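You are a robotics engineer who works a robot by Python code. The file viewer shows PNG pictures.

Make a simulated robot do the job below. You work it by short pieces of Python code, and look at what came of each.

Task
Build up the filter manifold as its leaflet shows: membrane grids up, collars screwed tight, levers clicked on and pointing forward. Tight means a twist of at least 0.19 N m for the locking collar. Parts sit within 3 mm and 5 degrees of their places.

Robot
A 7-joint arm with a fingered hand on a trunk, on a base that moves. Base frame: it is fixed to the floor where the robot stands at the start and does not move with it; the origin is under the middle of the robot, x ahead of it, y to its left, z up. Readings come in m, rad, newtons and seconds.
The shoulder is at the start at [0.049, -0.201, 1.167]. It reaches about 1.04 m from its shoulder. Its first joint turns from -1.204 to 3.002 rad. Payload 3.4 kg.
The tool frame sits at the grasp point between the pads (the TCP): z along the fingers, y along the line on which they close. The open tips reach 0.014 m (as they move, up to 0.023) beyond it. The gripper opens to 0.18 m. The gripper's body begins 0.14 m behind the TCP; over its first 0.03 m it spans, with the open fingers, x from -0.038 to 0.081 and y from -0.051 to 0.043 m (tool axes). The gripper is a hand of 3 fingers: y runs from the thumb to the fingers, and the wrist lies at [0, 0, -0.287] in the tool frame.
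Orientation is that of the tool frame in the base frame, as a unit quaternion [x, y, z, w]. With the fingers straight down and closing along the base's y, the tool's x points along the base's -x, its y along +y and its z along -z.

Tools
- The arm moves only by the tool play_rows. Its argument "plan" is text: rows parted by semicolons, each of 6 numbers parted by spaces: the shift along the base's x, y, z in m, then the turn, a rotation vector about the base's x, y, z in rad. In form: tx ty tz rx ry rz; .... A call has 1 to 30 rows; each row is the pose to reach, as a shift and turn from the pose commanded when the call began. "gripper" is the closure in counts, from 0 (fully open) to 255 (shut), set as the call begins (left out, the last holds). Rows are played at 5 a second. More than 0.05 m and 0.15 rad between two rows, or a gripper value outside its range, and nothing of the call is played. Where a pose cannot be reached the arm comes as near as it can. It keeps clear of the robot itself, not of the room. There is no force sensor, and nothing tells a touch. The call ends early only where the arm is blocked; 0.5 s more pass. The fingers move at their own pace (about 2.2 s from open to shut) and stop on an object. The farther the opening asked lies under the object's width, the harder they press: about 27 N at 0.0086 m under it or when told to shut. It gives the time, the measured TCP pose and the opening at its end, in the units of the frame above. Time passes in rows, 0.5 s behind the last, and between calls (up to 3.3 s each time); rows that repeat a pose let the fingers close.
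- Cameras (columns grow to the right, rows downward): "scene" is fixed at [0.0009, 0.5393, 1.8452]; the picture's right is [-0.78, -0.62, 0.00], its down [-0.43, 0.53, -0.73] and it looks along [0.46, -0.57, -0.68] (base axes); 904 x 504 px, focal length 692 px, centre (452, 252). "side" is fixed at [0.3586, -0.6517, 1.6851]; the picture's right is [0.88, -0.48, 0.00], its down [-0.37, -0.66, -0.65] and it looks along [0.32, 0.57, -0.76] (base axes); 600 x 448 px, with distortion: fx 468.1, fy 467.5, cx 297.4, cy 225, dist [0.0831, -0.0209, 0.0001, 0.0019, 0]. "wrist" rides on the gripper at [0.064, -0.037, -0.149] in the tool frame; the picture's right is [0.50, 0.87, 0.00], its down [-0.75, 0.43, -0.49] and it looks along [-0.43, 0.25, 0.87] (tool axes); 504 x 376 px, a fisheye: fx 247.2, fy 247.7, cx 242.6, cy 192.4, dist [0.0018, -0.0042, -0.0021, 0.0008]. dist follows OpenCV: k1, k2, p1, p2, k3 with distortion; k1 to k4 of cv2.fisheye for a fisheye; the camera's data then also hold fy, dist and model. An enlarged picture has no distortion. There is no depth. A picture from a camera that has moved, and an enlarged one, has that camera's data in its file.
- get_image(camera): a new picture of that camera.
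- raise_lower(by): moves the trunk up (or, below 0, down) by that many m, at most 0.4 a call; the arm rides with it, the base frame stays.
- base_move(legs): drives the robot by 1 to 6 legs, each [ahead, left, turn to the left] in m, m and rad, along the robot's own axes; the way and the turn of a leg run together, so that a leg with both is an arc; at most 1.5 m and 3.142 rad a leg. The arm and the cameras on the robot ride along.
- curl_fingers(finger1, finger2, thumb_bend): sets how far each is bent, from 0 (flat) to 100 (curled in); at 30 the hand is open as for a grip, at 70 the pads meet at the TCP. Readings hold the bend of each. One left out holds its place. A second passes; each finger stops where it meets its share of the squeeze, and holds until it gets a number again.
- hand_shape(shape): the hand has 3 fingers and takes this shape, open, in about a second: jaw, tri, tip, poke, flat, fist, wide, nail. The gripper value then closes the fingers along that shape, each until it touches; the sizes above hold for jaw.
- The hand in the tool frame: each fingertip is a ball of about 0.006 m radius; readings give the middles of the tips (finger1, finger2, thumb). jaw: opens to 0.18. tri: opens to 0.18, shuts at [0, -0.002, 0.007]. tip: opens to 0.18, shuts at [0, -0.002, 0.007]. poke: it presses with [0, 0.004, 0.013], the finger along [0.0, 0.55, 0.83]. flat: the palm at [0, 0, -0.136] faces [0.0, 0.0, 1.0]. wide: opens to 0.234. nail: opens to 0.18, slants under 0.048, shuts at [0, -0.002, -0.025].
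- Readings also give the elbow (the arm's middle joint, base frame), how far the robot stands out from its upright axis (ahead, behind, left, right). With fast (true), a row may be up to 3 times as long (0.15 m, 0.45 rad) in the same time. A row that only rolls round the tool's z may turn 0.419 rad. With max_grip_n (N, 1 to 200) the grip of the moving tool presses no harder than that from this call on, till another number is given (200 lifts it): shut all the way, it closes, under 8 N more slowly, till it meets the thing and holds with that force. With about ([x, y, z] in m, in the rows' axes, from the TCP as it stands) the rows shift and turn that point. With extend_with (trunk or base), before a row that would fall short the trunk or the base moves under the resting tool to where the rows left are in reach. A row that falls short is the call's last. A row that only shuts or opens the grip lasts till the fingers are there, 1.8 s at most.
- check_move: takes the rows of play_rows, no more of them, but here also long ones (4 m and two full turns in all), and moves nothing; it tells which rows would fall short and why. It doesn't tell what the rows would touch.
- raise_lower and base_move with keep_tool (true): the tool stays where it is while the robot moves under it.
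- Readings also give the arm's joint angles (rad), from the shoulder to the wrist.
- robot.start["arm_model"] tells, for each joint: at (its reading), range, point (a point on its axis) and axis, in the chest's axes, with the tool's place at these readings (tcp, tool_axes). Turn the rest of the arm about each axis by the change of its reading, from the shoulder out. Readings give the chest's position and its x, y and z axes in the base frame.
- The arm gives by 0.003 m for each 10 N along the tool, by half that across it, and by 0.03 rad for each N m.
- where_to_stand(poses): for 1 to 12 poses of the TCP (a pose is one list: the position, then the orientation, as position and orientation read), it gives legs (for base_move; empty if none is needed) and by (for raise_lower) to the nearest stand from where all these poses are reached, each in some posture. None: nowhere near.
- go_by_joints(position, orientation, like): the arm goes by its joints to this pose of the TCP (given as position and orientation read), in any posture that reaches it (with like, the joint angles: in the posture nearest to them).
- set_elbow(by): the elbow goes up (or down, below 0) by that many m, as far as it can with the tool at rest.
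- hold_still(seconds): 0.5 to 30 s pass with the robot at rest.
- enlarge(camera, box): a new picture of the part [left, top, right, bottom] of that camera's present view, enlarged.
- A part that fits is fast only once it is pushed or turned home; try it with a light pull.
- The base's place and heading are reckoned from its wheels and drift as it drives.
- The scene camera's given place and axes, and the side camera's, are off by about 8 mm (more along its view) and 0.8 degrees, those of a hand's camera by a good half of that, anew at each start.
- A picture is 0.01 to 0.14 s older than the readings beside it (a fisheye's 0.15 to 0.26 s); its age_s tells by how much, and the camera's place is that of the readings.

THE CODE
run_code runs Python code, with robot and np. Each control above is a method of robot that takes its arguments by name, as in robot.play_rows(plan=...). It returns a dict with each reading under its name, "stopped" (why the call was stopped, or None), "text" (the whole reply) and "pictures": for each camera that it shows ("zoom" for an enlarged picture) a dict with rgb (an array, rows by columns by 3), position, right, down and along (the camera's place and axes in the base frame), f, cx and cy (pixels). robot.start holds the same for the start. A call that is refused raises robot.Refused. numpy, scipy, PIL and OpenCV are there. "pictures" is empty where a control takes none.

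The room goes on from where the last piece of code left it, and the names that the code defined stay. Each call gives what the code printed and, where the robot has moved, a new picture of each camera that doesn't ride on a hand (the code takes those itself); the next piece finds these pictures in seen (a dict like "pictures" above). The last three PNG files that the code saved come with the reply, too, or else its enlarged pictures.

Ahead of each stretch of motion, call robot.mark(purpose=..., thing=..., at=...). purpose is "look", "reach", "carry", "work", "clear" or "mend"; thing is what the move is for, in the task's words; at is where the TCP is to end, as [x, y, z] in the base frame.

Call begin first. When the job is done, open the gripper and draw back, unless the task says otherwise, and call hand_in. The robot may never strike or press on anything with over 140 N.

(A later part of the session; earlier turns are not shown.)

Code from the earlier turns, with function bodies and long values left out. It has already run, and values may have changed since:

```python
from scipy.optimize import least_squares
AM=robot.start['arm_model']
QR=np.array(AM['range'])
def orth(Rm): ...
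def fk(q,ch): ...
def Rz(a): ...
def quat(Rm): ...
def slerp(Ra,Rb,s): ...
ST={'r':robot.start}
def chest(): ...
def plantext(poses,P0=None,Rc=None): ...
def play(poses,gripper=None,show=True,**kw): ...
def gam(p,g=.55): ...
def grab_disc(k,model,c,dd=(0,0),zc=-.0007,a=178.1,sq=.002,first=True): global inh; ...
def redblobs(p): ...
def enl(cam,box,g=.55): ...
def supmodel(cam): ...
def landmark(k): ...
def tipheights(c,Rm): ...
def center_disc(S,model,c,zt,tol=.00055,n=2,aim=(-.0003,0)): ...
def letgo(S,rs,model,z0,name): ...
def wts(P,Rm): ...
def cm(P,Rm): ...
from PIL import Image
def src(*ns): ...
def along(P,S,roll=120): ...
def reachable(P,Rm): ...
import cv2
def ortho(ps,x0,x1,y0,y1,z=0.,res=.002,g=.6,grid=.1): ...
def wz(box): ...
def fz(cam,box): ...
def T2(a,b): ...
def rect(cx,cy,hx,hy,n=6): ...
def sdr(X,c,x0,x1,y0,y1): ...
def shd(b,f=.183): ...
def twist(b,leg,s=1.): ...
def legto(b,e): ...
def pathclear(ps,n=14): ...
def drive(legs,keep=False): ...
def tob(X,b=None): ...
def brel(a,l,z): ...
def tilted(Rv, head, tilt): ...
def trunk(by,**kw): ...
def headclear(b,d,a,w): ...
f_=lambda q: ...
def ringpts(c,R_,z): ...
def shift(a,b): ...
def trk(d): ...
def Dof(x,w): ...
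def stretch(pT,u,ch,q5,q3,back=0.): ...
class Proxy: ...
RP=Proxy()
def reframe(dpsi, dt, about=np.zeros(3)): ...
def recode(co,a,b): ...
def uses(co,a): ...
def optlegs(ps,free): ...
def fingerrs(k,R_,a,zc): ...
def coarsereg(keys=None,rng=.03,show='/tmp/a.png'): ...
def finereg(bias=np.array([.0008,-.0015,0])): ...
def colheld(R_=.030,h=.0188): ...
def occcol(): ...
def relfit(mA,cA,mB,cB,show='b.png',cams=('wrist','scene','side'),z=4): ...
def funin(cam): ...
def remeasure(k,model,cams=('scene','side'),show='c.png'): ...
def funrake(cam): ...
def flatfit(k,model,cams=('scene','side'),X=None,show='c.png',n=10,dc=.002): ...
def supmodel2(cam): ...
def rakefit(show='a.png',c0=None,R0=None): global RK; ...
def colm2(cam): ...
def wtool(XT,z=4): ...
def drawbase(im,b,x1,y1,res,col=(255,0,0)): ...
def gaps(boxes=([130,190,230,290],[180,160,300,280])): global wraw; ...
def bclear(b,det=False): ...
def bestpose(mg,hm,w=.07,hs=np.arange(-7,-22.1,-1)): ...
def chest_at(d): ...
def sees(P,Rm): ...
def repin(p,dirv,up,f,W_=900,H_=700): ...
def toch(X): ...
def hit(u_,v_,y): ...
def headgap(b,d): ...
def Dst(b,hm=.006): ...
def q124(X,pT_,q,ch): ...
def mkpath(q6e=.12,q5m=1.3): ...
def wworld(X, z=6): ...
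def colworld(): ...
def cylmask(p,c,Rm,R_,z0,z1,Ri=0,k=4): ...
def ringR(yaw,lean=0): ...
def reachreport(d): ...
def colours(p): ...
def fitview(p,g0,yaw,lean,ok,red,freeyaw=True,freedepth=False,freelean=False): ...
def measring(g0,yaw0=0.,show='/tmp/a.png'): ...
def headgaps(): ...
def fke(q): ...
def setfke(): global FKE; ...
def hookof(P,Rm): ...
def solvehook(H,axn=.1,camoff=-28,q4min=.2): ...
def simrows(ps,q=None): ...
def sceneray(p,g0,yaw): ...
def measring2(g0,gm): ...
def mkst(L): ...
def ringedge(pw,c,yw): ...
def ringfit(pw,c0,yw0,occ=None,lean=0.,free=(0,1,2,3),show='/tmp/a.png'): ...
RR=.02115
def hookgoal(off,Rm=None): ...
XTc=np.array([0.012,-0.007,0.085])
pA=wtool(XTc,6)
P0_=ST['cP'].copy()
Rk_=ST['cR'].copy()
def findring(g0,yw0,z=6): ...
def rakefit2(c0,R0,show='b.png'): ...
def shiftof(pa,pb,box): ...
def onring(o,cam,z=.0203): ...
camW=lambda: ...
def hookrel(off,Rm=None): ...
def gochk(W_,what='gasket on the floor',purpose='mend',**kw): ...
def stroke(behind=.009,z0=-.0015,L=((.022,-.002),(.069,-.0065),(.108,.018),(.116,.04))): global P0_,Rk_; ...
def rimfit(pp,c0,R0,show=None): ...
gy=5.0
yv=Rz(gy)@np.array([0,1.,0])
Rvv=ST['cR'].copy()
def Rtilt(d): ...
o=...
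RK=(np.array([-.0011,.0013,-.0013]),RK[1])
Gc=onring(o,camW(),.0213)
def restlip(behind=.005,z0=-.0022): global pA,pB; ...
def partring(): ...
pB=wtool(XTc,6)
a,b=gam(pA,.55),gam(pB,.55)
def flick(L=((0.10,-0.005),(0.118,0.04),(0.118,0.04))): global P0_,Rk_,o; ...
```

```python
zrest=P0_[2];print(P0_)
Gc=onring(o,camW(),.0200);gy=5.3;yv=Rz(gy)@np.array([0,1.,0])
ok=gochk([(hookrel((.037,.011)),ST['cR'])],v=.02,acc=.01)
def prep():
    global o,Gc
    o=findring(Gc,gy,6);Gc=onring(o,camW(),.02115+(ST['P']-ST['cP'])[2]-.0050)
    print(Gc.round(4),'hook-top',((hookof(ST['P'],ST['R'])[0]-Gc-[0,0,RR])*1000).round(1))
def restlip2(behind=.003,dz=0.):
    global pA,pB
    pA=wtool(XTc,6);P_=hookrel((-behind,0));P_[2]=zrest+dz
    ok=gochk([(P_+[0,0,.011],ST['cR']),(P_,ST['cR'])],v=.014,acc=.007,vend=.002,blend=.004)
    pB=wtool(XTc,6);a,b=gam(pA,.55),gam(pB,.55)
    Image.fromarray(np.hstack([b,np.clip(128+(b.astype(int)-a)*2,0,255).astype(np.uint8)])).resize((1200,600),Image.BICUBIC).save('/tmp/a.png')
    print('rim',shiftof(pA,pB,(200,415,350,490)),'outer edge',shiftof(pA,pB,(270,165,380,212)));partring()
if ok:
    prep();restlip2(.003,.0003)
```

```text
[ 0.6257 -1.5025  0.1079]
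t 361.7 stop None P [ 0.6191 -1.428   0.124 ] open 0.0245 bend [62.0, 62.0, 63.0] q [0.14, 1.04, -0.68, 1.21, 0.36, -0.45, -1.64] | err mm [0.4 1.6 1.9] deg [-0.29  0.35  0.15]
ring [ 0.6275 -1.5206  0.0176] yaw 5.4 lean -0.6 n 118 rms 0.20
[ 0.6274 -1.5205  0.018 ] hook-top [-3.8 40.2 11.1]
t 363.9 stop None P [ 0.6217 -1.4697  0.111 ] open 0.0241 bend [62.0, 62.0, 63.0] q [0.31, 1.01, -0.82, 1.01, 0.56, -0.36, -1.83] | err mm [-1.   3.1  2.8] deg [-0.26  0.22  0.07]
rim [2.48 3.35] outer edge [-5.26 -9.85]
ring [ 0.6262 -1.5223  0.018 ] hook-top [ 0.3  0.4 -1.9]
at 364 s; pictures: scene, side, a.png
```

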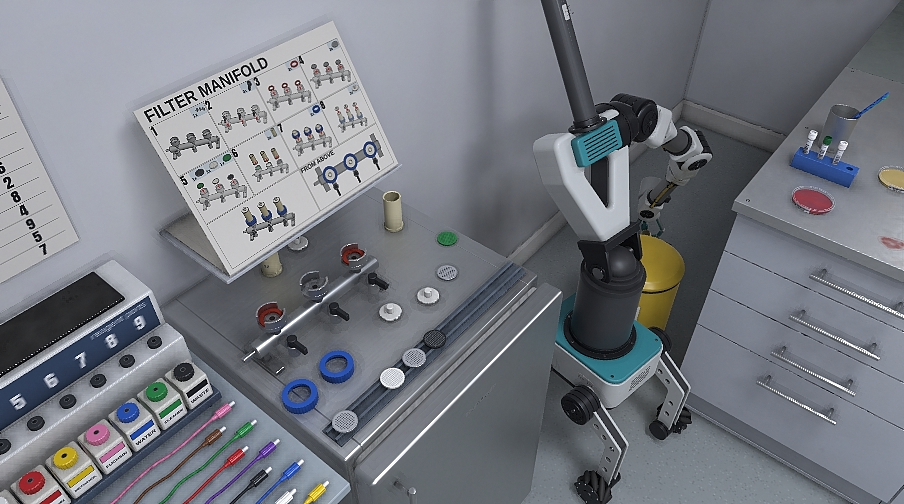

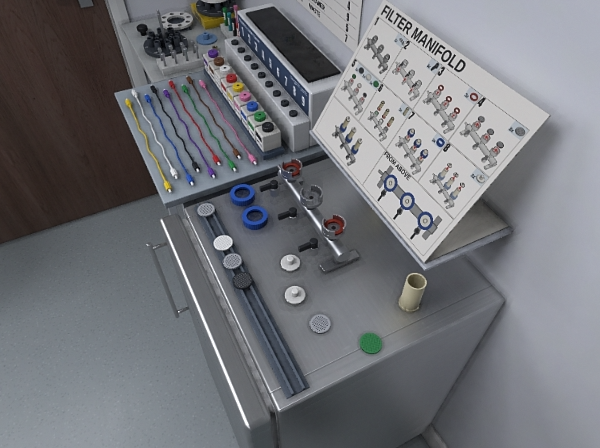

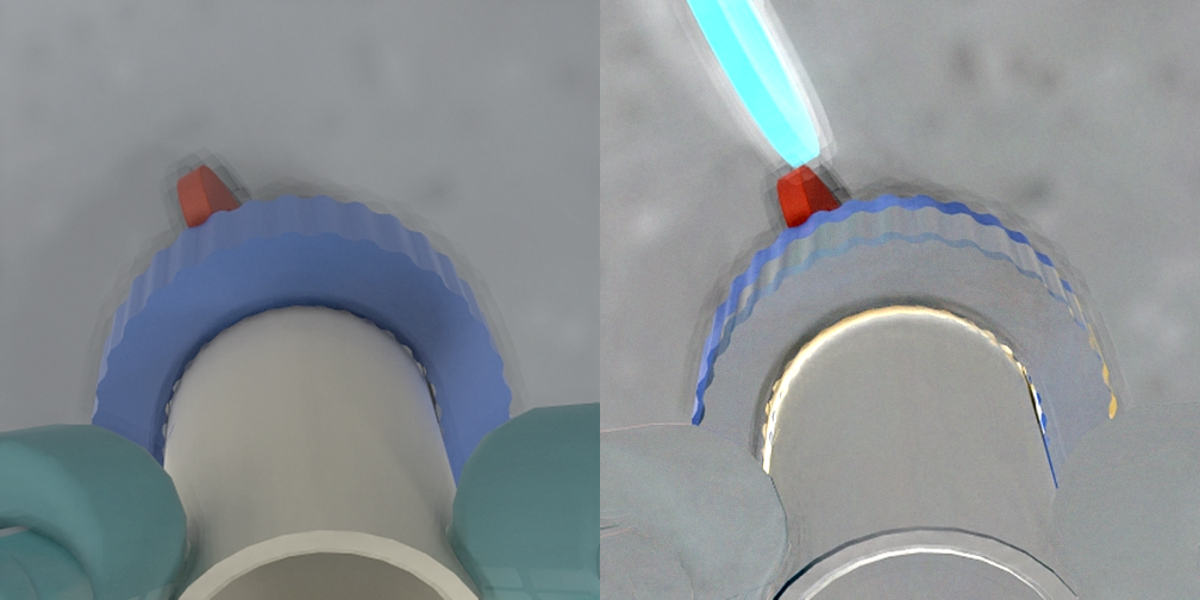

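```python
flick(((0.08,-0.001),(0.082,0.018),(0.082,0.018)))
print(ST['P']-ST['cP'])
```

```text
t 365.7 stop None P [ 0.614  -1.3899  0.1292] open 0.0241 bend [62.0, 62.0, 63.0] q [0.04, 1.03, -0.61, 1.33, 0.24, -0.53, -1.54] | err mm [-1.2  1.3  3. ] deg [-0.26  0.22  0.07]
[0.4276, -1.2146, 0.7121]
rim (array([-0.96,  1.63, -1.13]), 119, np.float64(0.29))
code286:4: RuntimeWarning: Mean of empty slice.
  d=pw['along']+pw['right']*(xx.mean()-pw['cx'])/pw['f']+pw['down']*(yy.mean()-pw['cy'])/pw['f'];g=pw['position']+d*(.02-pw['position'][2])/d[2]
numpy/_core/_methods.py:144: RuntimeWarning: invalid value encountered in scalar divide
  ret = ret.dtype.type(ret / rcount)
Traceback (most recent call last):
  File "code286", line 5, in findring
    pw=wworld(g,6);red,blue,teal=colours(pw)
  File "code258", line 4, in wworld
    p=wtool(ST['R'].T@(np.array(X)-ST['P']),z);p=_cor(p,CAL);p['position']=ST['P']+ST['R']@p['position']
  File "code240", line 6, in wtool
    p=look('wrist',np.array(XT),z=z,base=_cor(b,CAL))
  File "code9", line 10, in look
    p=zoom(cam,[int(round(l)),int(round(t)),int(round(l+w)),int(round(t+h))],name)
                    ~~~~~^^^
ValueError: cannot convert float NaN to integer
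at 366 s; pictures: scene, side, b.png
```

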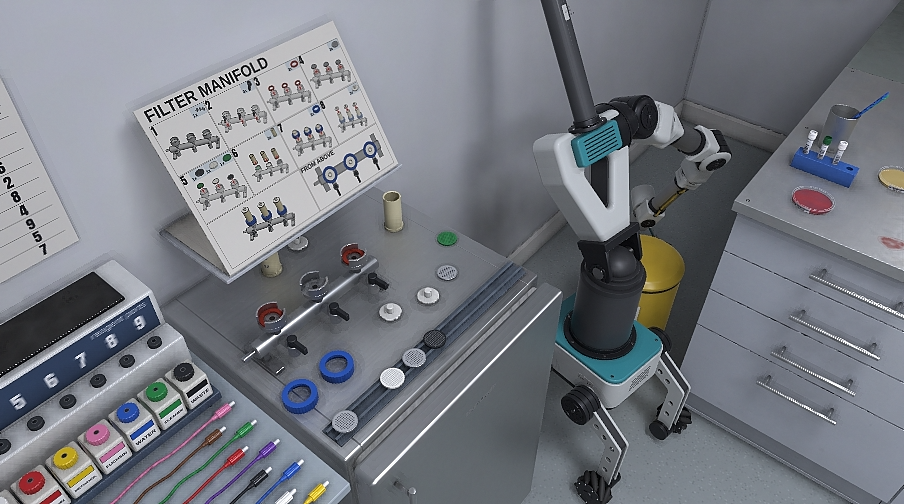

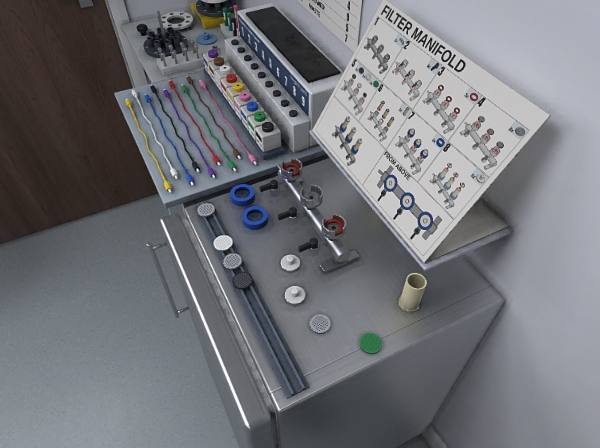

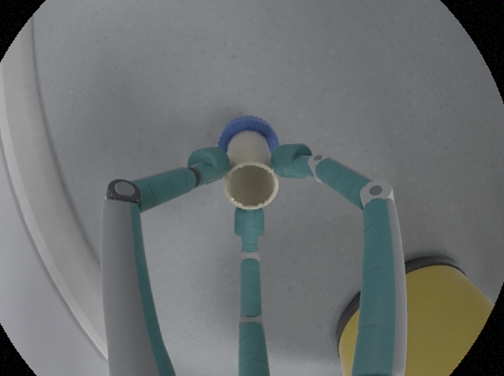

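```python
pz=wtool(np.array([0,0,.06]),z=2.2);Image.fromarray(gam(pz,.55)).resize((1008,1008),Image.BICUBIC).save('/tmp/a.png')
w=RP.get_image(camera='wrist')['pictures']['wrist'];red=colours(w)[0];print((red>.5).sum(),(colours(pz)[0]>.4).sum())
Image.fromarray(gam(w,.6)).resize((1260,940),Image.BICUBIC).save('/tmp/b.png')
```

```text
0 0
at 366 s; pictures: a.png, b.png
```

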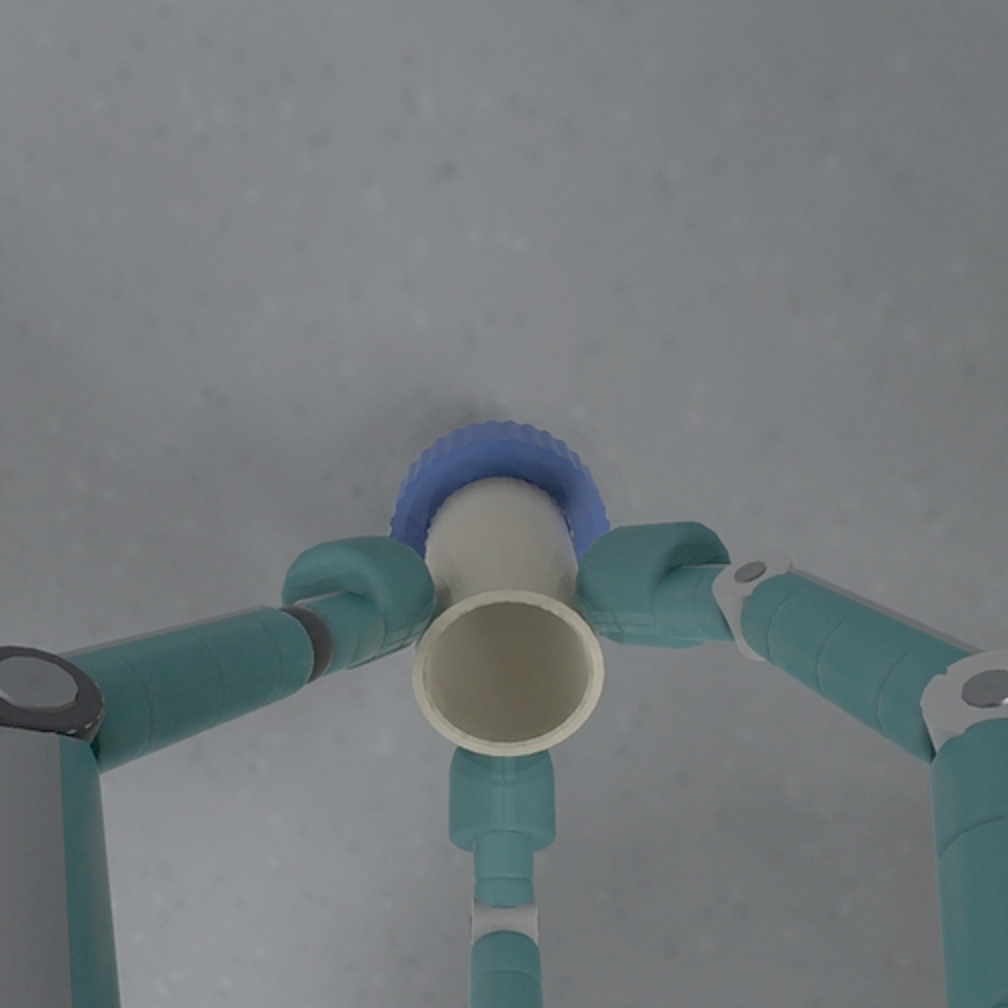

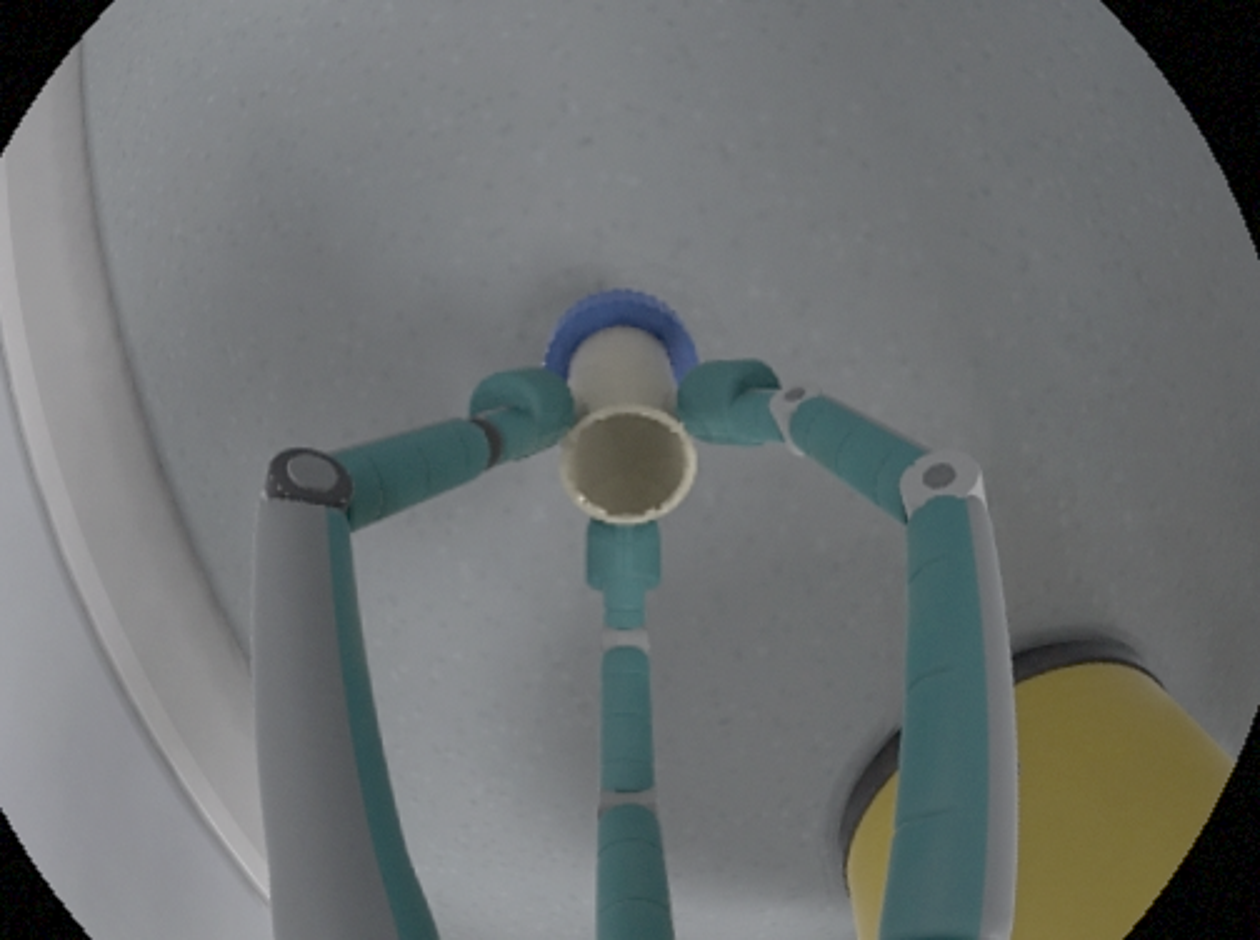

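```python
ok=gochk([(ST['cP']+[0,0,.03],ST['cR']),(ST['cP']+[.06,-.01,.06],ST['cR'])],v=.02,acc=.008,blend=.015)
w=RP.get_image(camera='wrist')['pictures']['wrist'];red=colours(w)[0];print((red>.5).sum())
Image.fromarray(gam(w,.6)).resize((1008,752),Image.BICUBIC).save('/tmp/b.png')
```

```text
t 367.7 stop None P [ 0.6752 -1.3992  0.19  ] open 0.0241 bend [62.0, 62.0, 63.0] q [0.08, 1.19, -0.62, 1.52, 0.38, -0.65, -1.56] | err mm [0.  2.  3.8] deg [-0.26  0.22  0.07]
68
at 368 s; pictures: scene, side, b.png
```

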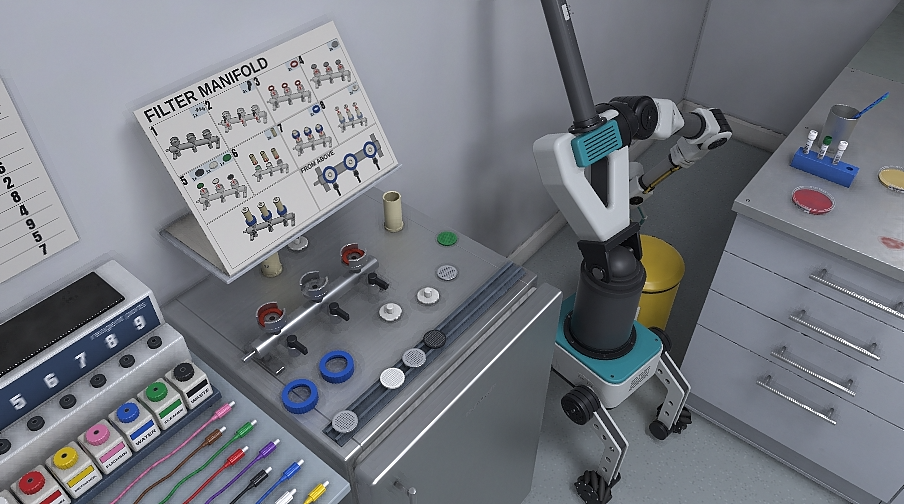

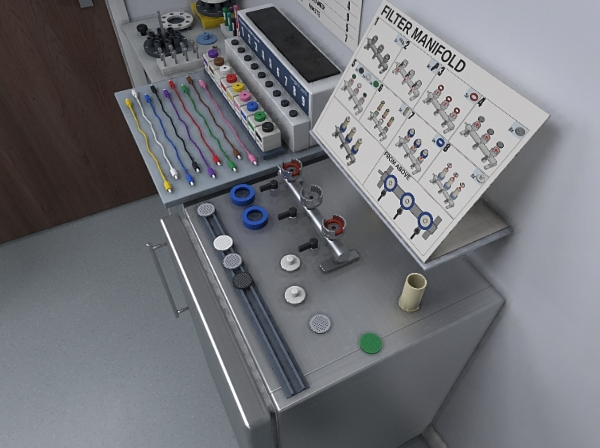

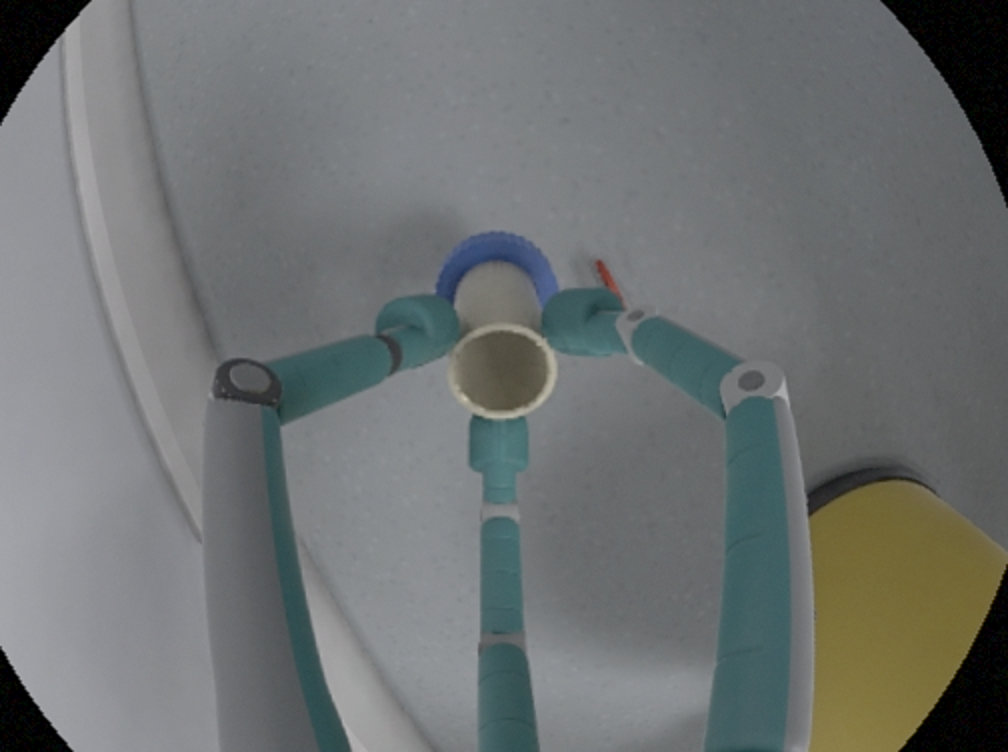

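```python
def findring(g0,yw0,z=6):
    pw=wworld(g0,z);red,blue,teal=colours(pw)
    yy,xx=np.nonzero(red>.5)
    if len(xx)==0: print('not seen');return None
    d=pw['along']+pw['right']*(xx.mean()-pw['cx'])/pw['f']+pw['down']*(yy.mean()-pw['cy'])/pw['f'];g=pw['position']+d*(.02-pw['position'][2])/d[2]
    pw=wworld(g,6);red,blue,teal=colours(pw)
    occ=cv2.dilate(((blue>.3)|teal).astype(np.uint8),np.ones((3,3),np.uint8))>0
    c,yw,_=fitview(pw,g,yw0,0,~occ,red,freeyaw=True)
    o=ringfit(pw,c,yw,occ,free=(0,1,2,3,4));print('ring',o[0].round(4),'yaw %.1f lean %.1f n %d rms %.2f'%o[1:]);return o
o=findring(np.array([.615,-1.41,.02]),5.4,3);Gc=onring(o,camW(),.02);print(Gc)
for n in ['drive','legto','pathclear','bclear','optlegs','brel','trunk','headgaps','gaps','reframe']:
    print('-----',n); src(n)
print(QR)
```

```text
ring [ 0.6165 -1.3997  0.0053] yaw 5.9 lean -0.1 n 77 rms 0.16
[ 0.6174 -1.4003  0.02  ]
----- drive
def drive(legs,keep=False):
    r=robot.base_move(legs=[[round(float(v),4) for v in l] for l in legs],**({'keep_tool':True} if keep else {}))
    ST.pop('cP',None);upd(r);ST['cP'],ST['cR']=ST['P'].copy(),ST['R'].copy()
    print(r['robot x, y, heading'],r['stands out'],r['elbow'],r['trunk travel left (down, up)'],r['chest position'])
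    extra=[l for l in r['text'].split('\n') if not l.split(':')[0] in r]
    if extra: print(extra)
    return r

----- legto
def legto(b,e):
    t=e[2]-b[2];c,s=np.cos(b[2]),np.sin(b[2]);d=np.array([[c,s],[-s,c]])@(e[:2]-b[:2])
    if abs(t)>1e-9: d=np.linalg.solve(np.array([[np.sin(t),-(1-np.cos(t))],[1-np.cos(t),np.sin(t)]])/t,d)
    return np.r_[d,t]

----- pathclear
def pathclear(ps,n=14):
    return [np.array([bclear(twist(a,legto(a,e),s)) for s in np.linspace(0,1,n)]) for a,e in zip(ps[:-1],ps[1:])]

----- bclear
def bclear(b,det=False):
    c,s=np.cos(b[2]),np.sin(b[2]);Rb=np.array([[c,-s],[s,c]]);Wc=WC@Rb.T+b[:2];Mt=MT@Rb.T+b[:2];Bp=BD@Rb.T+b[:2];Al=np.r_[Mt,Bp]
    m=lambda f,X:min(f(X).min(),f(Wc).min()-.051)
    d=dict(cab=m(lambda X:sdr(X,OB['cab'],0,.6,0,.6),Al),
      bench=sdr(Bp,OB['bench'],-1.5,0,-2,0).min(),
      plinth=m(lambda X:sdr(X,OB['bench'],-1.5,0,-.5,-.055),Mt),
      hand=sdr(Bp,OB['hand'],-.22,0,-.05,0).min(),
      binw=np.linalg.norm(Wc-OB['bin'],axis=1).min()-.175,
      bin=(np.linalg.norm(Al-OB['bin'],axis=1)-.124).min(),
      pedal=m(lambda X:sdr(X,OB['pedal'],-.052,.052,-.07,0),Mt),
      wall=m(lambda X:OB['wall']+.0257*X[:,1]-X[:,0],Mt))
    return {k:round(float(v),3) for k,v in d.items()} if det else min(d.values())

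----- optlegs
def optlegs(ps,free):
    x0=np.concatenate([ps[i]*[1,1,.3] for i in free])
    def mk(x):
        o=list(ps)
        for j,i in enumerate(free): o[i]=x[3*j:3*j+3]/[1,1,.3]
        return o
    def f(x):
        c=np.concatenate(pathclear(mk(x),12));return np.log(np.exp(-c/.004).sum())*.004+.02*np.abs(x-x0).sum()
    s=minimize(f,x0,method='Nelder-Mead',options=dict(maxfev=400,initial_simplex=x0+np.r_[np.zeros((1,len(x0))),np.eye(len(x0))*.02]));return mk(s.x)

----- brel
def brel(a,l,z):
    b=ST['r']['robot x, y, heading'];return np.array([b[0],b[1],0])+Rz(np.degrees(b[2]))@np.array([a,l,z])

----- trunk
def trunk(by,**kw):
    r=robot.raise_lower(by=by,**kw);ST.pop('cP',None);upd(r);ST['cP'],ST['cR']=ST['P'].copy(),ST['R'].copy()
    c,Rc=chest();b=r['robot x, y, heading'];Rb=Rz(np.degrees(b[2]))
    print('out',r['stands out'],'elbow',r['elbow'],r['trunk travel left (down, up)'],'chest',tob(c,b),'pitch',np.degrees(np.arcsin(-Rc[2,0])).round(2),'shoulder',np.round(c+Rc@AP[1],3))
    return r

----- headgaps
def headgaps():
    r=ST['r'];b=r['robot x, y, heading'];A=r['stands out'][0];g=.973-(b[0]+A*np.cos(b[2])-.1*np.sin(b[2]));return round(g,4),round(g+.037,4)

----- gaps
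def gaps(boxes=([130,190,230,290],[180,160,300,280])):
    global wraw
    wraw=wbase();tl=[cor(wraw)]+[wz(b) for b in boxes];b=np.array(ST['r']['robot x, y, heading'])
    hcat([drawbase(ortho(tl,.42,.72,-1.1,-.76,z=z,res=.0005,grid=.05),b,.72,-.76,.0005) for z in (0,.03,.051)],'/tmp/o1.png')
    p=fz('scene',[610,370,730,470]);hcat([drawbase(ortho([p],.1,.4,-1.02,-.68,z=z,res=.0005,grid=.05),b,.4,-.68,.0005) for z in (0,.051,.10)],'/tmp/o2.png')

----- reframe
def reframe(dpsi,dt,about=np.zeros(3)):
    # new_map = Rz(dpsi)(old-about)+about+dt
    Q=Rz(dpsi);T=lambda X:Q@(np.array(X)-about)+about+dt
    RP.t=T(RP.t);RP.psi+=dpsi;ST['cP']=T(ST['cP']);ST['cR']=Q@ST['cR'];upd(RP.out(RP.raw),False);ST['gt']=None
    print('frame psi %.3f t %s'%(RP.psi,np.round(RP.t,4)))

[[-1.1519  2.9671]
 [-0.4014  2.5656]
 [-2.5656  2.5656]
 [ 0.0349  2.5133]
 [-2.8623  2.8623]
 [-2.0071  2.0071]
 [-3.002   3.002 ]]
at 368 s; pictures: a.png
```

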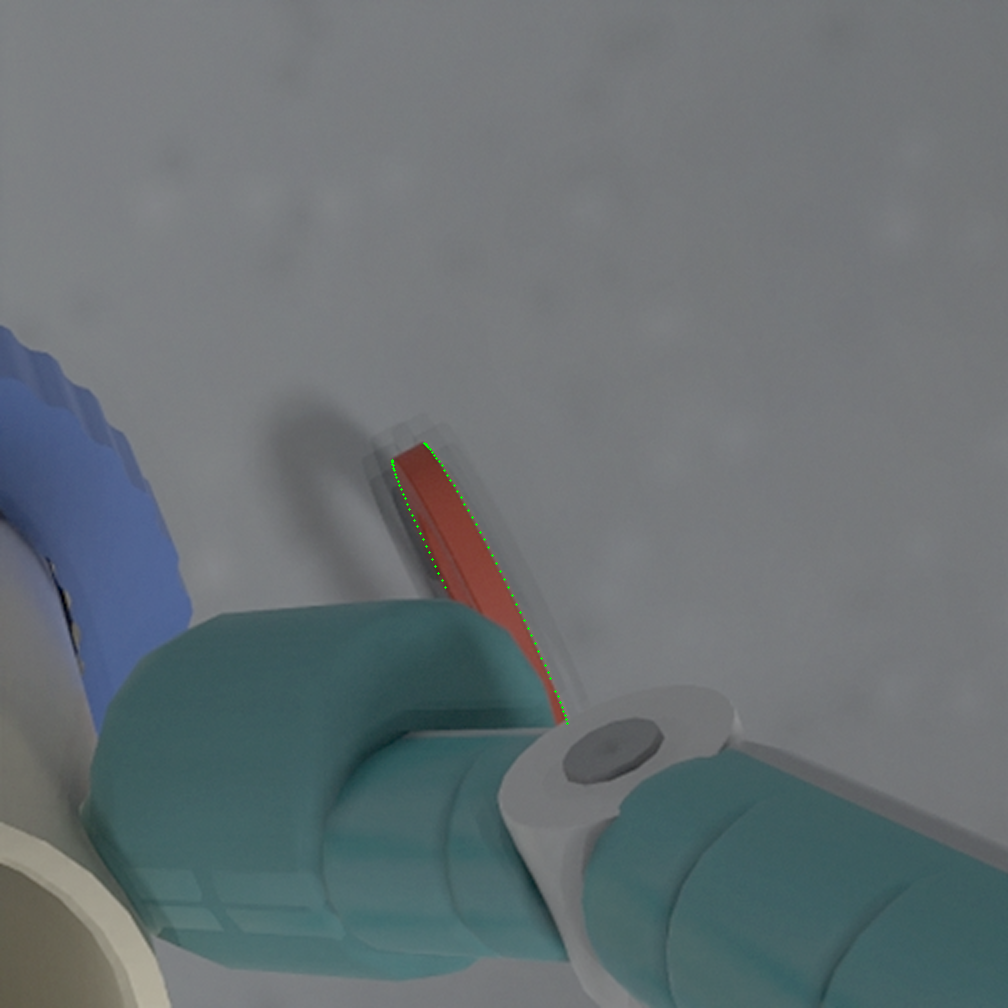

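```python
ps_=[fz('scene',[720,110,904,260]),fz('scene',[760,40,904,160])]
print(ps_[0].keys())
im=ortho(ps_[::-1],-.1,.3,-1.45,-.8,z=.857,res=.0007,grid=.05);Image.fromarray(im).save('/tmp/a.png');Image.fromarray(gam(ps_[0],.8)).save('/tmp/b.png')
setfke();print(FKE,ST['r']['text'])
print(robot.start['arm_model'] if hasattr(robot,'start') else AM)
```

```text
dict_keys(['position', 'right', 'down', 'along', 'f', 'cx', 'cy', 'age_s', 'rgb', 'cam'])
(array([-0.0011, -0.0015, -0.0053]), array([[ 1.    ,  0.0027, -0.0017],
       [-0.0027,  1.    , -0.0051],
       [ 0.0017,  0.0051,  1.    ]])) t: 367.7
position: [0.6771, -1.4011, 0.19]
orientation: [-0.306, 0.937, -0.165, -0.031]
opening: 0.0241
shape: fingers
bend: [62.0, 62.0, 63.0]
fingertips: [[0.0204, 0.0104, 0.0083], [-0.0199, 0.0118, 0.0085], [-0.0003, -0.0214, 0.0086]]
joint angles: [0.082, 1.189, -0.62, 1.525, 0.382, -0.653, -1.559]
elbow: [0.45, -1.2578, 0.7558]
joints allow a turn about the tool's z of: [6.283, -1.745]
trunk travel left (down, up): [-0.031, 0.512]
robot x, y, heading: [0.4275, -0.6931, -0.182]
stands out: [0.55, 0.288, 0.271, 0.693]
chest position: [0.578, -0.7249, 0.9237]
chest axes: [[0.8517, -0.1521, -0.5014], [0.1794, 0.9838, 0.0063], [0.4923, -0.0953, 0.8652]]
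{'at': [0.40422, 2.33159, -0.14608, 1.78774, -0.82013, 1.6242, 1.62874], 'range': [[-1.15192, 2.96706], [-0.40143, 2.56563], [-2.56563, 2.56563], [0.03491, 2.51327], [-2.86234, 2.86234], [-2.00713, 2.00713], [-3.00197, 3.00197]], 'point': [[0.018, -0.1196, 0.0011], [0.018, -0.1946, 0.0015], [-0.0135, -0.2777, 0.0751], [-0.0564, -0.4751, 0.2563], [0.0538, -0.4917, 0.2953], [0.2884, -0.4114, 0.3306], [0.2938, -0.412, 0.2758]], 'axis': [[-0.0005, -1.0, 0.0055], [-0.9188, -0.0017, -0.3948], [-0.2726, -0.7207, 0.6374], [-0.1488, 0.6861, 0.7121], [0.9869, 0.0582, 0.1502], [-0.0565, 0.9983, -0.0157], [0.0978, -0.0101, -0.9952]], 'slides': [False, False, False, False, False, False, False], 'tcp': [0.3165, -0.4143, 0.0448], 'tool_axes': [[-0.9952, 0.0002, -0.0978], [0.0011, 0.9999, -0.0101], [0.0978, -0.0101, -0.9952]]}
at 368 s; pictures: a.png, b.png
```

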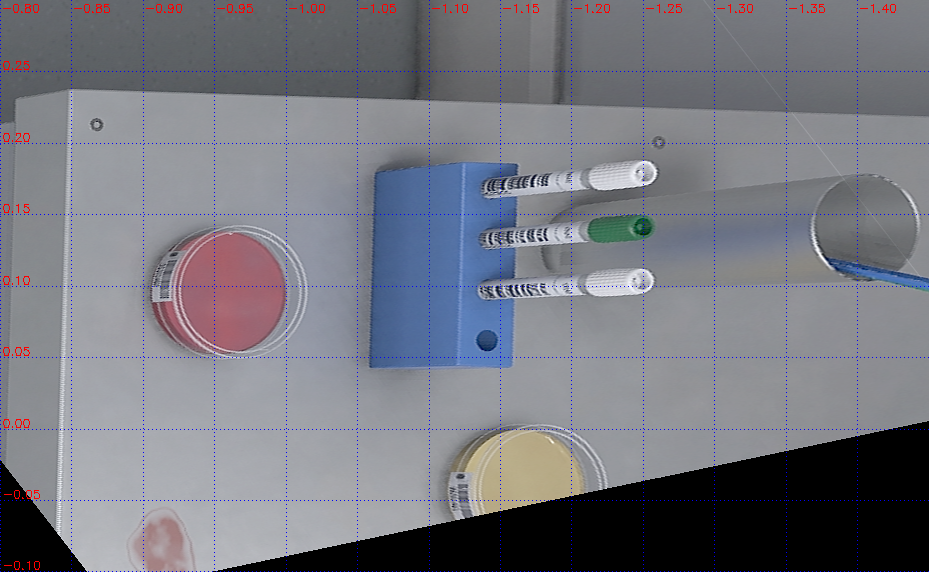

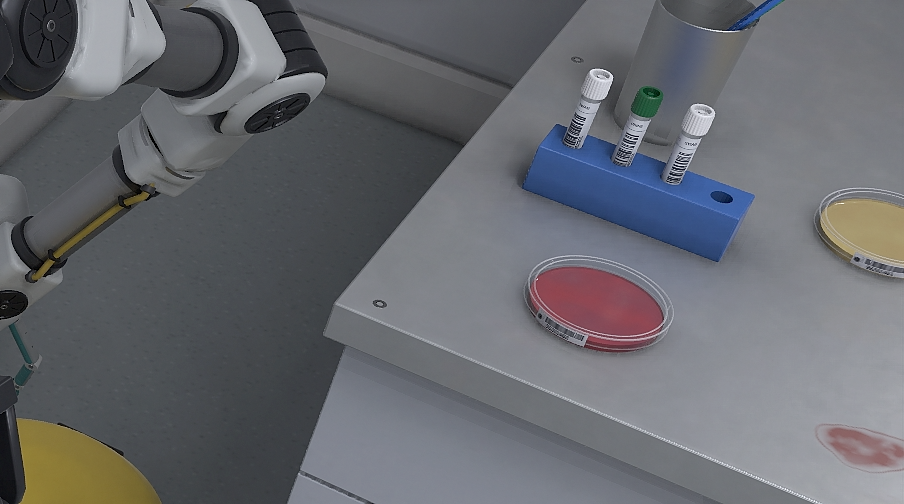

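```python
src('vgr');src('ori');
b=ST['r']['robot x, y, heading'];print(b)
Rb=Rz(np.degrees(b[2]))
ch_now=chest()
r0=robot.start;print(r0['chest position'],r0['chest axes'],r0['trunk travel left (down, up)'])
def chest_up(z): return (np.array([b[0],b[1],0])+Rb@np.array([r0['chest position'][0],r0['chest position'][1],z]),Rb@orth(np.array(r0['chest axes']).T))
rng=np.random.default_rng(0)
def ikfree(P,ch,n=25,axis=(0,0,-1)):
    out=[]
    for i in range(n):
        q0=rng.uniform(QR[:,0]+.2,QR[:,1]-.2)
        def f(q):
            p,r,_=fk(q,ch);mid=QR.mean(1);half=(QR[:,1]-QR[:,0])/2
            return np.r_[(p-P)*10,(r[:,2]-axis)*3,.02*((q-mid)/half)**3]
        s=least_squares(f,q0,bounds=(QR[:,0],QR[:,1]),max_nfev=60)
        if np.linalg.norm(s.fun[:6])<.01 and not any(np.abs(s.x[:6]-x[:6]).max()<.25 for x in out): out.append(s.x)
    return out
for nm,P in (('bench',np.array([.20,-.90,.94])),('table',np.array([.60,-.335,.935]))):
    for cn,ch in (('bowed',ch_now),('up',chest_up(r0['chest position'][2]))):
        for q in ikfree(P,ch,12): J=fk(q,ch)[2];print(nm,cn,q.round(2),'elbow',J[3].round(2),'sh',J[1].round(2))
for P in ([.20,-.90,.94],[.60,-.335,.935]):
    try: print(RP.where_to_stand(poses=[list(P)+[float(x) for x in quat(Rvv)]])['text'])
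    except Exception as e: print('err',e)
```

```text
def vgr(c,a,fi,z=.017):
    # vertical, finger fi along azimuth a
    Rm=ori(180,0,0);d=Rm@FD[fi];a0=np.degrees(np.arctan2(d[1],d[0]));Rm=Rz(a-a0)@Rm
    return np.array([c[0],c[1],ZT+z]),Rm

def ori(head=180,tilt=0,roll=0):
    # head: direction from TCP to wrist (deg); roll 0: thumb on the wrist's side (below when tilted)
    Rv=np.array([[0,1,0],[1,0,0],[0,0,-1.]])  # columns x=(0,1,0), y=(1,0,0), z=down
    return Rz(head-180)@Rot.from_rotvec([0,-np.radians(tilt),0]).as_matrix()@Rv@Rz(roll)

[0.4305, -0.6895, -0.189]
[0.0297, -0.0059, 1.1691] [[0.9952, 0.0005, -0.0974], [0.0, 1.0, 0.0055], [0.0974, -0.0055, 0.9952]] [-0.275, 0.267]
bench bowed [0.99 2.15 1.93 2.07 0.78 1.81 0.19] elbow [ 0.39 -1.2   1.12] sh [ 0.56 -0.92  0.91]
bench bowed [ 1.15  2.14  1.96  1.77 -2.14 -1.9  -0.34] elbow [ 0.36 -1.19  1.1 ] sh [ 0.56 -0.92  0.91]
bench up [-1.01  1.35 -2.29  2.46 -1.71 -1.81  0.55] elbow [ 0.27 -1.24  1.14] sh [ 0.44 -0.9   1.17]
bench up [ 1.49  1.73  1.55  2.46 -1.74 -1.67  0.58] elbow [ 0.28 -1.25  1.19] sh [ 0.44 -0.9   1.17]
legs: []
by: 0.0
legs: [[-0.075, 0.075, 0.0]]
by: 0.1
at 368 s; pictures: scene, side
```

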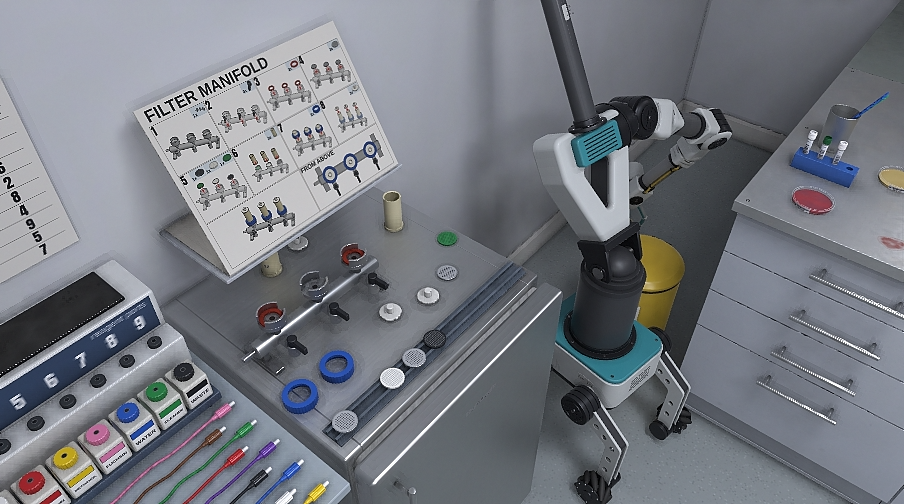

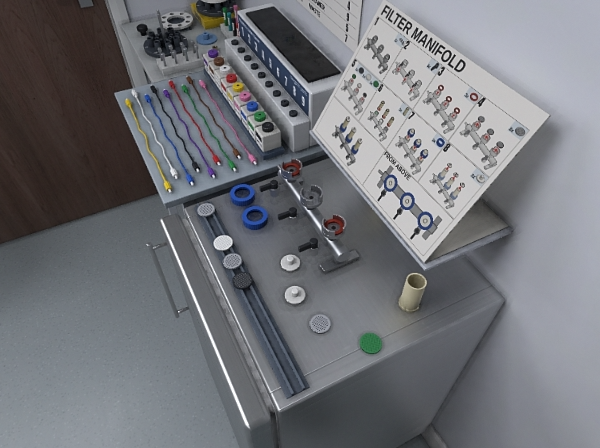

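```python
def tobase(X,b): return Rz(-np.degrees(b[2]))@(np.array(X)-[b[0],b[1],0])
cb1=tobase(ch_now[0],b);Rb1=Rz(-np.degrees(b[2]))@ch_now[1];cb0=np.array(r0['chest position']);Rb0=orth(np.array(r0['chest axes']).T)
print(cb1,cb0)
def chestat(bb,f):   # f=0 upright (start), 1 as bowed now
    Q=Rz(np.degrees(bb[2]));return np.array([bb[0],bb[1],0])+Q@(cb0+(cb1-cb0)*f),Q@slerp(Rb0,Rb1,f)
def ikv(P,ch,q0):
    def f(q):
        p,r,_=fk(q,ch);mid=QR.mean(1);half=(QR[:,1]-QR[:,0])/2
        return np.r_[(p-P)*10,(r[:,2]-[0,0,-1])*3,.02*((q-mid)/half)**5]
    s=least_squares(f,q0,bounds=(QR[:,0],QR[:,1]),max_nfev=80);return s.x,np.linalg.norm(s.fun[:3])/10,np.degrees(np.linalg.norm(s.fun[3:6])/3)
for bb in ([.4305,-.6895,-.189],[.42,-.645,-.17],[.42,-.63,0.],[.37,-.61,-.15],[.30,-.61,-.14]):
    print(bb,bclear(np.array(bb),True))
    for P in ([.60,-.345,.935],[.735,-.35,.935]):
        for f in (0,.5,1):
            ch=chestat(bb,f);best=min((ikv(np.array(P),ch,np.array(q0)) for q0 in ([2,-.1,-1.3,1.3,.3,1.4,0],[2,-.1,-1.3,1.3,-.3,-1.4,0])),key=lambda x:x[1]+x[2]*.003)
            print('   ',P[:2],f,best[0].round(2),'miss %.3f %.0f'%best[1:],'elbow',fk(best[0],ch)[2][3].round(2))
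```

```text
[ 0.1538 -0.004   0.9237] [ 0.0297 -0.0059  1.1691]
[0.4305, -0.6895, -0.189] {'cab': 0.126, 'bench': 0.039, 'plinth': 0.022, 'hand': 0.136, 'binw': 0.025, 'bin': 0.049, 'pedal': 0.02, 'wall': 0.246}
    [0.6, -0.345] 0 [ 2.21 -0.4  -1.51  2.05  1.9  -1.05  0.92] miss 0.060 10 elbow [ 0.76 -0.77  1.35]
    [0.6, -0.345] 0.5 [ 2.97 -0.4  -1.26  1.84  2.46 -1.04  0.27] miss 0.042 7 elbow [ 0.68 -0.76  1.35]
    [0.6, -0.345] 1 [ 2.97 -0.4  -0.95  1.77  2.32 -1.38  0.26] miss 0.060 11 elbow [ 0.8  -0.78  1.19]
    [0.735, -0.35] 0 [ 1.92 -0.4  -1.54  1.78  1.75 -1.35 -0.74] miss 0.036 6 elbow [ 0.8  -0.78  1.25]
    [0.735, -0.35] 0.5 [ 2.79 -0.4  -1.44  1.69  2.36 -1.16 -0.07] miss 0.033 6 elbow [ 0.74 -0.77  1.31]
    [0.735, -0.35] 1 [ 2.97 -0.4  -1.13  1.56  2.32 -1.47  0.25] miss 0.037 7 elbow [ 0.8  -0.78  1.19]
[0.42, -0.645, -0.17] {'cab': 0.078, 'bench': 0.052, 'plinth': 0.062, 'hand': 0.135, 'binw': 0.061, 'bin': 0.093, 'pedal': 0.021, 'wall': 0.26}
    [0.6, -0.345] 0 [ 2.17 -0.4  -1.51  2.06  1.9  -1.15 -1.4 ] miss 0.032 5 elbow [ 0.76 -0.72  1.33]
    [0.6, -0.345] 0.5 [ 2.97 -0.4  -1.28  1.84  2.49 -1.11  0.26] miss 0.015 2 elbow [ 0.67 -0.71  1.35]
    [0.6, -0.345] 1 [ 2.97 -0.4  -0.93  1.76  2.35 -1.47  0.25] miss 0.033 6 elbow [ 0.79 -0.73  1.19]
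    [0.735, -0.35] 0 [ 1.91 -0.4  -1.53  1.76  1.77 -1.45  0.92] miss 0.008 2 elbow [ 0.79 -0.73  1.25]
    [0.735, -0.35] 0.5 [ 2.72 -0.4  -1.44  1.68  2.32 -1.27 -0.23] miss 0.006 1 elbow [ 0.75 -0.72  1.3 ]
    [0.735, -0.35] 1 [ 2.97 -0.4  -1.13  1.53  2.35 -1.57  0.25] miss 0.010 2 elbow [ 0.79 -0.73  1.19]
[0.42, -0.63, 0.0] {'cab': 0.026, 'bench': 0.069, 'plinth': 0.041, 'hand': 0.151, 'binw': 0.119, 'bin': 0.124, 'pedal': 0.075, 'wall': 0.281}
    [0.6, -0.345] 0 [ 2.06 -0.39 -1.52  2.02  1.86 -1.32 -0.1 ] miss 0.000 0 elbow [ 0.78 -0.65  1.3 ]
    [0.6, -0.345] 0.5 [ 2.62 -0.37 -1.25  1.93  2.22 -1.34  0.27] miss 0.000 0 elbow [ 0.78 -0.66  1.28]
    [0.6, -0.345] 1 [ 2.97 -0.4  -0.96  1.71  2.37 -1.6   0.25] miss 0.000 0 elbow [ 0.8  -0.65  1.19]
    [0.735, -0.35] 0 [ 1.95 -0.25 -1.59  1.85  1.81 -1.42  0.32] miss 0.000 0 elbow [ 0.82 -0.71  1.27]
    [0.735, -0.35] 0.5 [ 2.44 -0.25 -1.38  1.83  2.11 -1.47  0.28] miss 0.000 0 elbow [ 0.84 -0.7   1.24]
    [0.735, -0.35] 1 [ 2.77 -0.3  -1.09  1.67  2.25 -1.71  0.27] miss 0.000 0 elbow [ 0.86 -0.69  1.15]
[0.37, -0.61, -0.15] {'cab': 0.04, 'bench': 0.07, 'plinth': 0.091, 'hand': 0.108, 'binw': 0.08, 'bin': 0.127, 'pedal': 0.022, 'wall': 0.315}
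    [0.6, -0.345] 0 [ 2.03 -0.4  -1.52  1.98  1.84 -1.35  1.2 ] miss 0.001 0 elbow [ 0.73 -0.69  1.29]
    [0.6, -0.345] 0.5 [ 2.63 -0.39 -1.27  1.89  2.22 -1.35  0.3 ] miss 0.000 0 elbow [ 0.72 -0.69  1.28]
    [0.6, -0.345] 1 [ 2.97 -0.4  -0.98  1.69  2.36 -1.59  0.25] miss 0.003 1 elbow [ 0.74 -0.69  1.19]
    [0.735, -0.35] 0 [ 1.92 -0.32 -1.58  1.72  1.8  -1.45  0.29] miss 0.000 0 elbow [ 0.75 -0.72  1.26]
    [0.735, -0.35] 0.5 [ 2.46 -0.32 -1.4   1.7   2.11 -1.48  0.28] miss 0.000 0 elbow [ 0.76 -0.72  1.24]
    [0.735, -0.35] 1 [ 2.81 -0.36 -1.12  1.55  2.23 -1.71  0.26] miss 0.000 0 elbow [ 0.79 -0.71  1.15]
[0.3, -0.61, -0.14] {'cab': 0.04, 'bench': 0.059, 'plinth': 0.087, 'hand': 0.072, 'binw': 0.072, 'bin': 0.138, 'pedal': 0.019, 'wall': 0.386}
    [0.6, -0.345] 0 [ 1.96 -0.35 -1.56  1.86  1.82 -1.41 -0.46] miss 0.000 0 elbow [ 0.67 -0.7   1.27]
    [0.6, -0.345] 0.5 [ 2.52 -0.35 -1.34  1.81  2.15 -1.42  0.28] miss 0.000 0 elbow [ 0.68 -0.7   1.26]
    [0.6, -0.345] 1 [ 2.85 -0.39 -1.04  1.63  2.28 -1.68  0.26] miss 0.000 0 elbow [ 0.7  -0.69  1.16]
    [0.735, -0.35] 0 [ 1.89 -0.32 -1.59  1.53  1.78 -1.49  0.29] miss 0.000 0 elbow [ 0.68 -0.71  1.24]
    [0.735, -0.35] 0.5 [ 2.4  -0.32 -1.45  1.55  2.07 -1.53  0.26] miss 0.000 0 elbow [ 0.7  -0.72  1.22]
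    [0.735, -0.35] 1 [ 2.77 -0.35 -1.2   1.42  2.19 -1.74  0.25] miss 0.000 0 elbow [ 0.73 -0.71  1.14]
at 368 s; pictures: none, as the robot has not moved
```

```python
def chestz(bb,z):
    f=(cb0[2]-z)/(cb0[2]-cb1[2])
    if f>=0: return chestat(bb,f)
    Q=Rz(np.degrees(bb[2]));return np.array([bb[0],bb[1],0])+Q@np.array([cb0[0],cb0[1],z]),Q@Rb0
def ikm(P,ch,q0):
    def f(q):
        p,r,_=fk(q,ch);m=np.minimum(q-QR[:,0],QR[:,1]-q)
        return np.r_[(p-P)*30,(r[:,2]-[0,0,-1])*10,.1*np.exp(-m/.15)]
    s=least_squares(f,np.clip(q0,QR[:,0]+.01,QR[:,1]-.01),bounds=(QR[:,0],QR[:,1]),max_nfev=100);return s.x,np.linalg.norm(s.fun[:3])/30,np.minimum(s.x-QR[:,0],QR[:,1]-s.x)[:6].min()
for P in ([.205,-.90,.938],[.21,-.99,.938],[.19,-1.36,.938]):
    for z in (1.0,1.08,1.17,1.3,1.42):
        ch=chestz(b,z)
        for q0 in ([-.8,1.4,-2.1,2.2,1.4,1.7,0],):
            q,e,m=ikm(np.array(P),ch,np.array(q0));print(P,z,q.round(2),'miss %.3f margin %.2f'%(e,m),'elbow',fk(q,ch)[2][3].round(2))
pz=fz('scene',[620,215,700,300]);Image.fromarray(gam(pz,.8)).save('/tmp/a.png')
```

```text
[0.205, -0.9, 0.938] 1.0 [-1.15  1.19 -2.41  2.42  0.93  2.01 -2.6 ] miss 0.021 margin 0.00 elbow [ 0.3  -1.22  1.01]
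[0.205, -0.9, 0.938] 1.08 [-1.14  1.2  -2.43  2.51  0.97  2.01  2.66] miss 0.019 margin 0.00 elbow [ 0.26 -1.22  1.07]
[0.205, -0.9, 0.938] 1.17 [-1.13  1.29 -2.25  2.51  1.16  1.87  2.76] miss 0.065 margin 0.00 elbow [ 0.24 -1.23  1.14]
[0.205, -0.9, 0.938] 1.3 [-0.28  1.12 -2.57  2.51  1.8   1.86  2.75] miss 0.065 margin 0.00 elbow [ 0.29 -1.21  1.14]
[0.205, -0.9, 0.938] 1.42 [ 0.21  0.97 -2.57  2.51  2.43  1.73  2.62] miss 0.025 margin 0.00 elbow [ 0.38 -1.2   1.19]
[0.21, -0.99, 0.938] 1.0 [-1.15  1.47 -2.4   2.41  0.94  2.01  2.45] miss 0.020 margin 0.00 elbow [ 0.39 -1.27  1.02]
[0.21, -0.99, 0.938] 1.08 [-1.06  1.56 -2.47  2.51  0.99  1.93 -1.56] miss 0.014 margin 0.00 elbow [ 0.38 -1.28  1.09]
[0.21, -0.99, 0.938] 1.17 [-0.69  1.8  -2.57  2.51  1.15  1.59  2.74] miss 0.056 margin 0.00 elbow [ 0.4  -1.27  1.24]
[0.21, -0.99, 0.938] 1.3 [-0.98  1.68 -1.73  2.51  1.68  1.35  2.75] miss 0.057 margin 0.00 elbow [ 0.37 -1.28  1.31]
[0.21, -0.99, 0.938] 1.42 [ 0.26  1.6  -2.39  2.51  2.33  1.05 -1.79] miss 0.020 margin 0.00 elbow [ 0.35 -1.27  1.41]
[0.19, -1.36, 0.938] 1.0 [-0.63  1.86 -2.57  1.64  1.37  2.01 -2.47] miss 0.002 margin 0.00 elbow [ 0.52 -1.29  1.07]
[0.19, -1.36, 0.938] 1.08 [-0.7   2.1  -2.27  1.8   1.25  1.63 -2.01] miss 0.000 margin 0.30 elbow [ 0.54 -1.27  1.19]
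[0.19, -1.36, 0.938] 1.17 [-0.72  2.23 -2.01  1.92  1.21  1.25 -0.31] miss 0.000 margin 0.33 elbow [ 0.52 -1.24  1.33]
[0.19, -1.36, 0.938] 1.3 [-0.54  2.11 -1.83  1.92  1.29  0.89 -0.49] miss 0.000 margin 0.45 elbow [ 0.47 -1.25  1.44]
[0.19, -1.36, 0.938] 1.42 [-0.34  1.91 -1.75  1.81  1.38  0.62 -0.87] miss 0.000 margin 0.66 elbow [ 0.41 -1.27  1.51]
at 368 s; pictures: a.png
```

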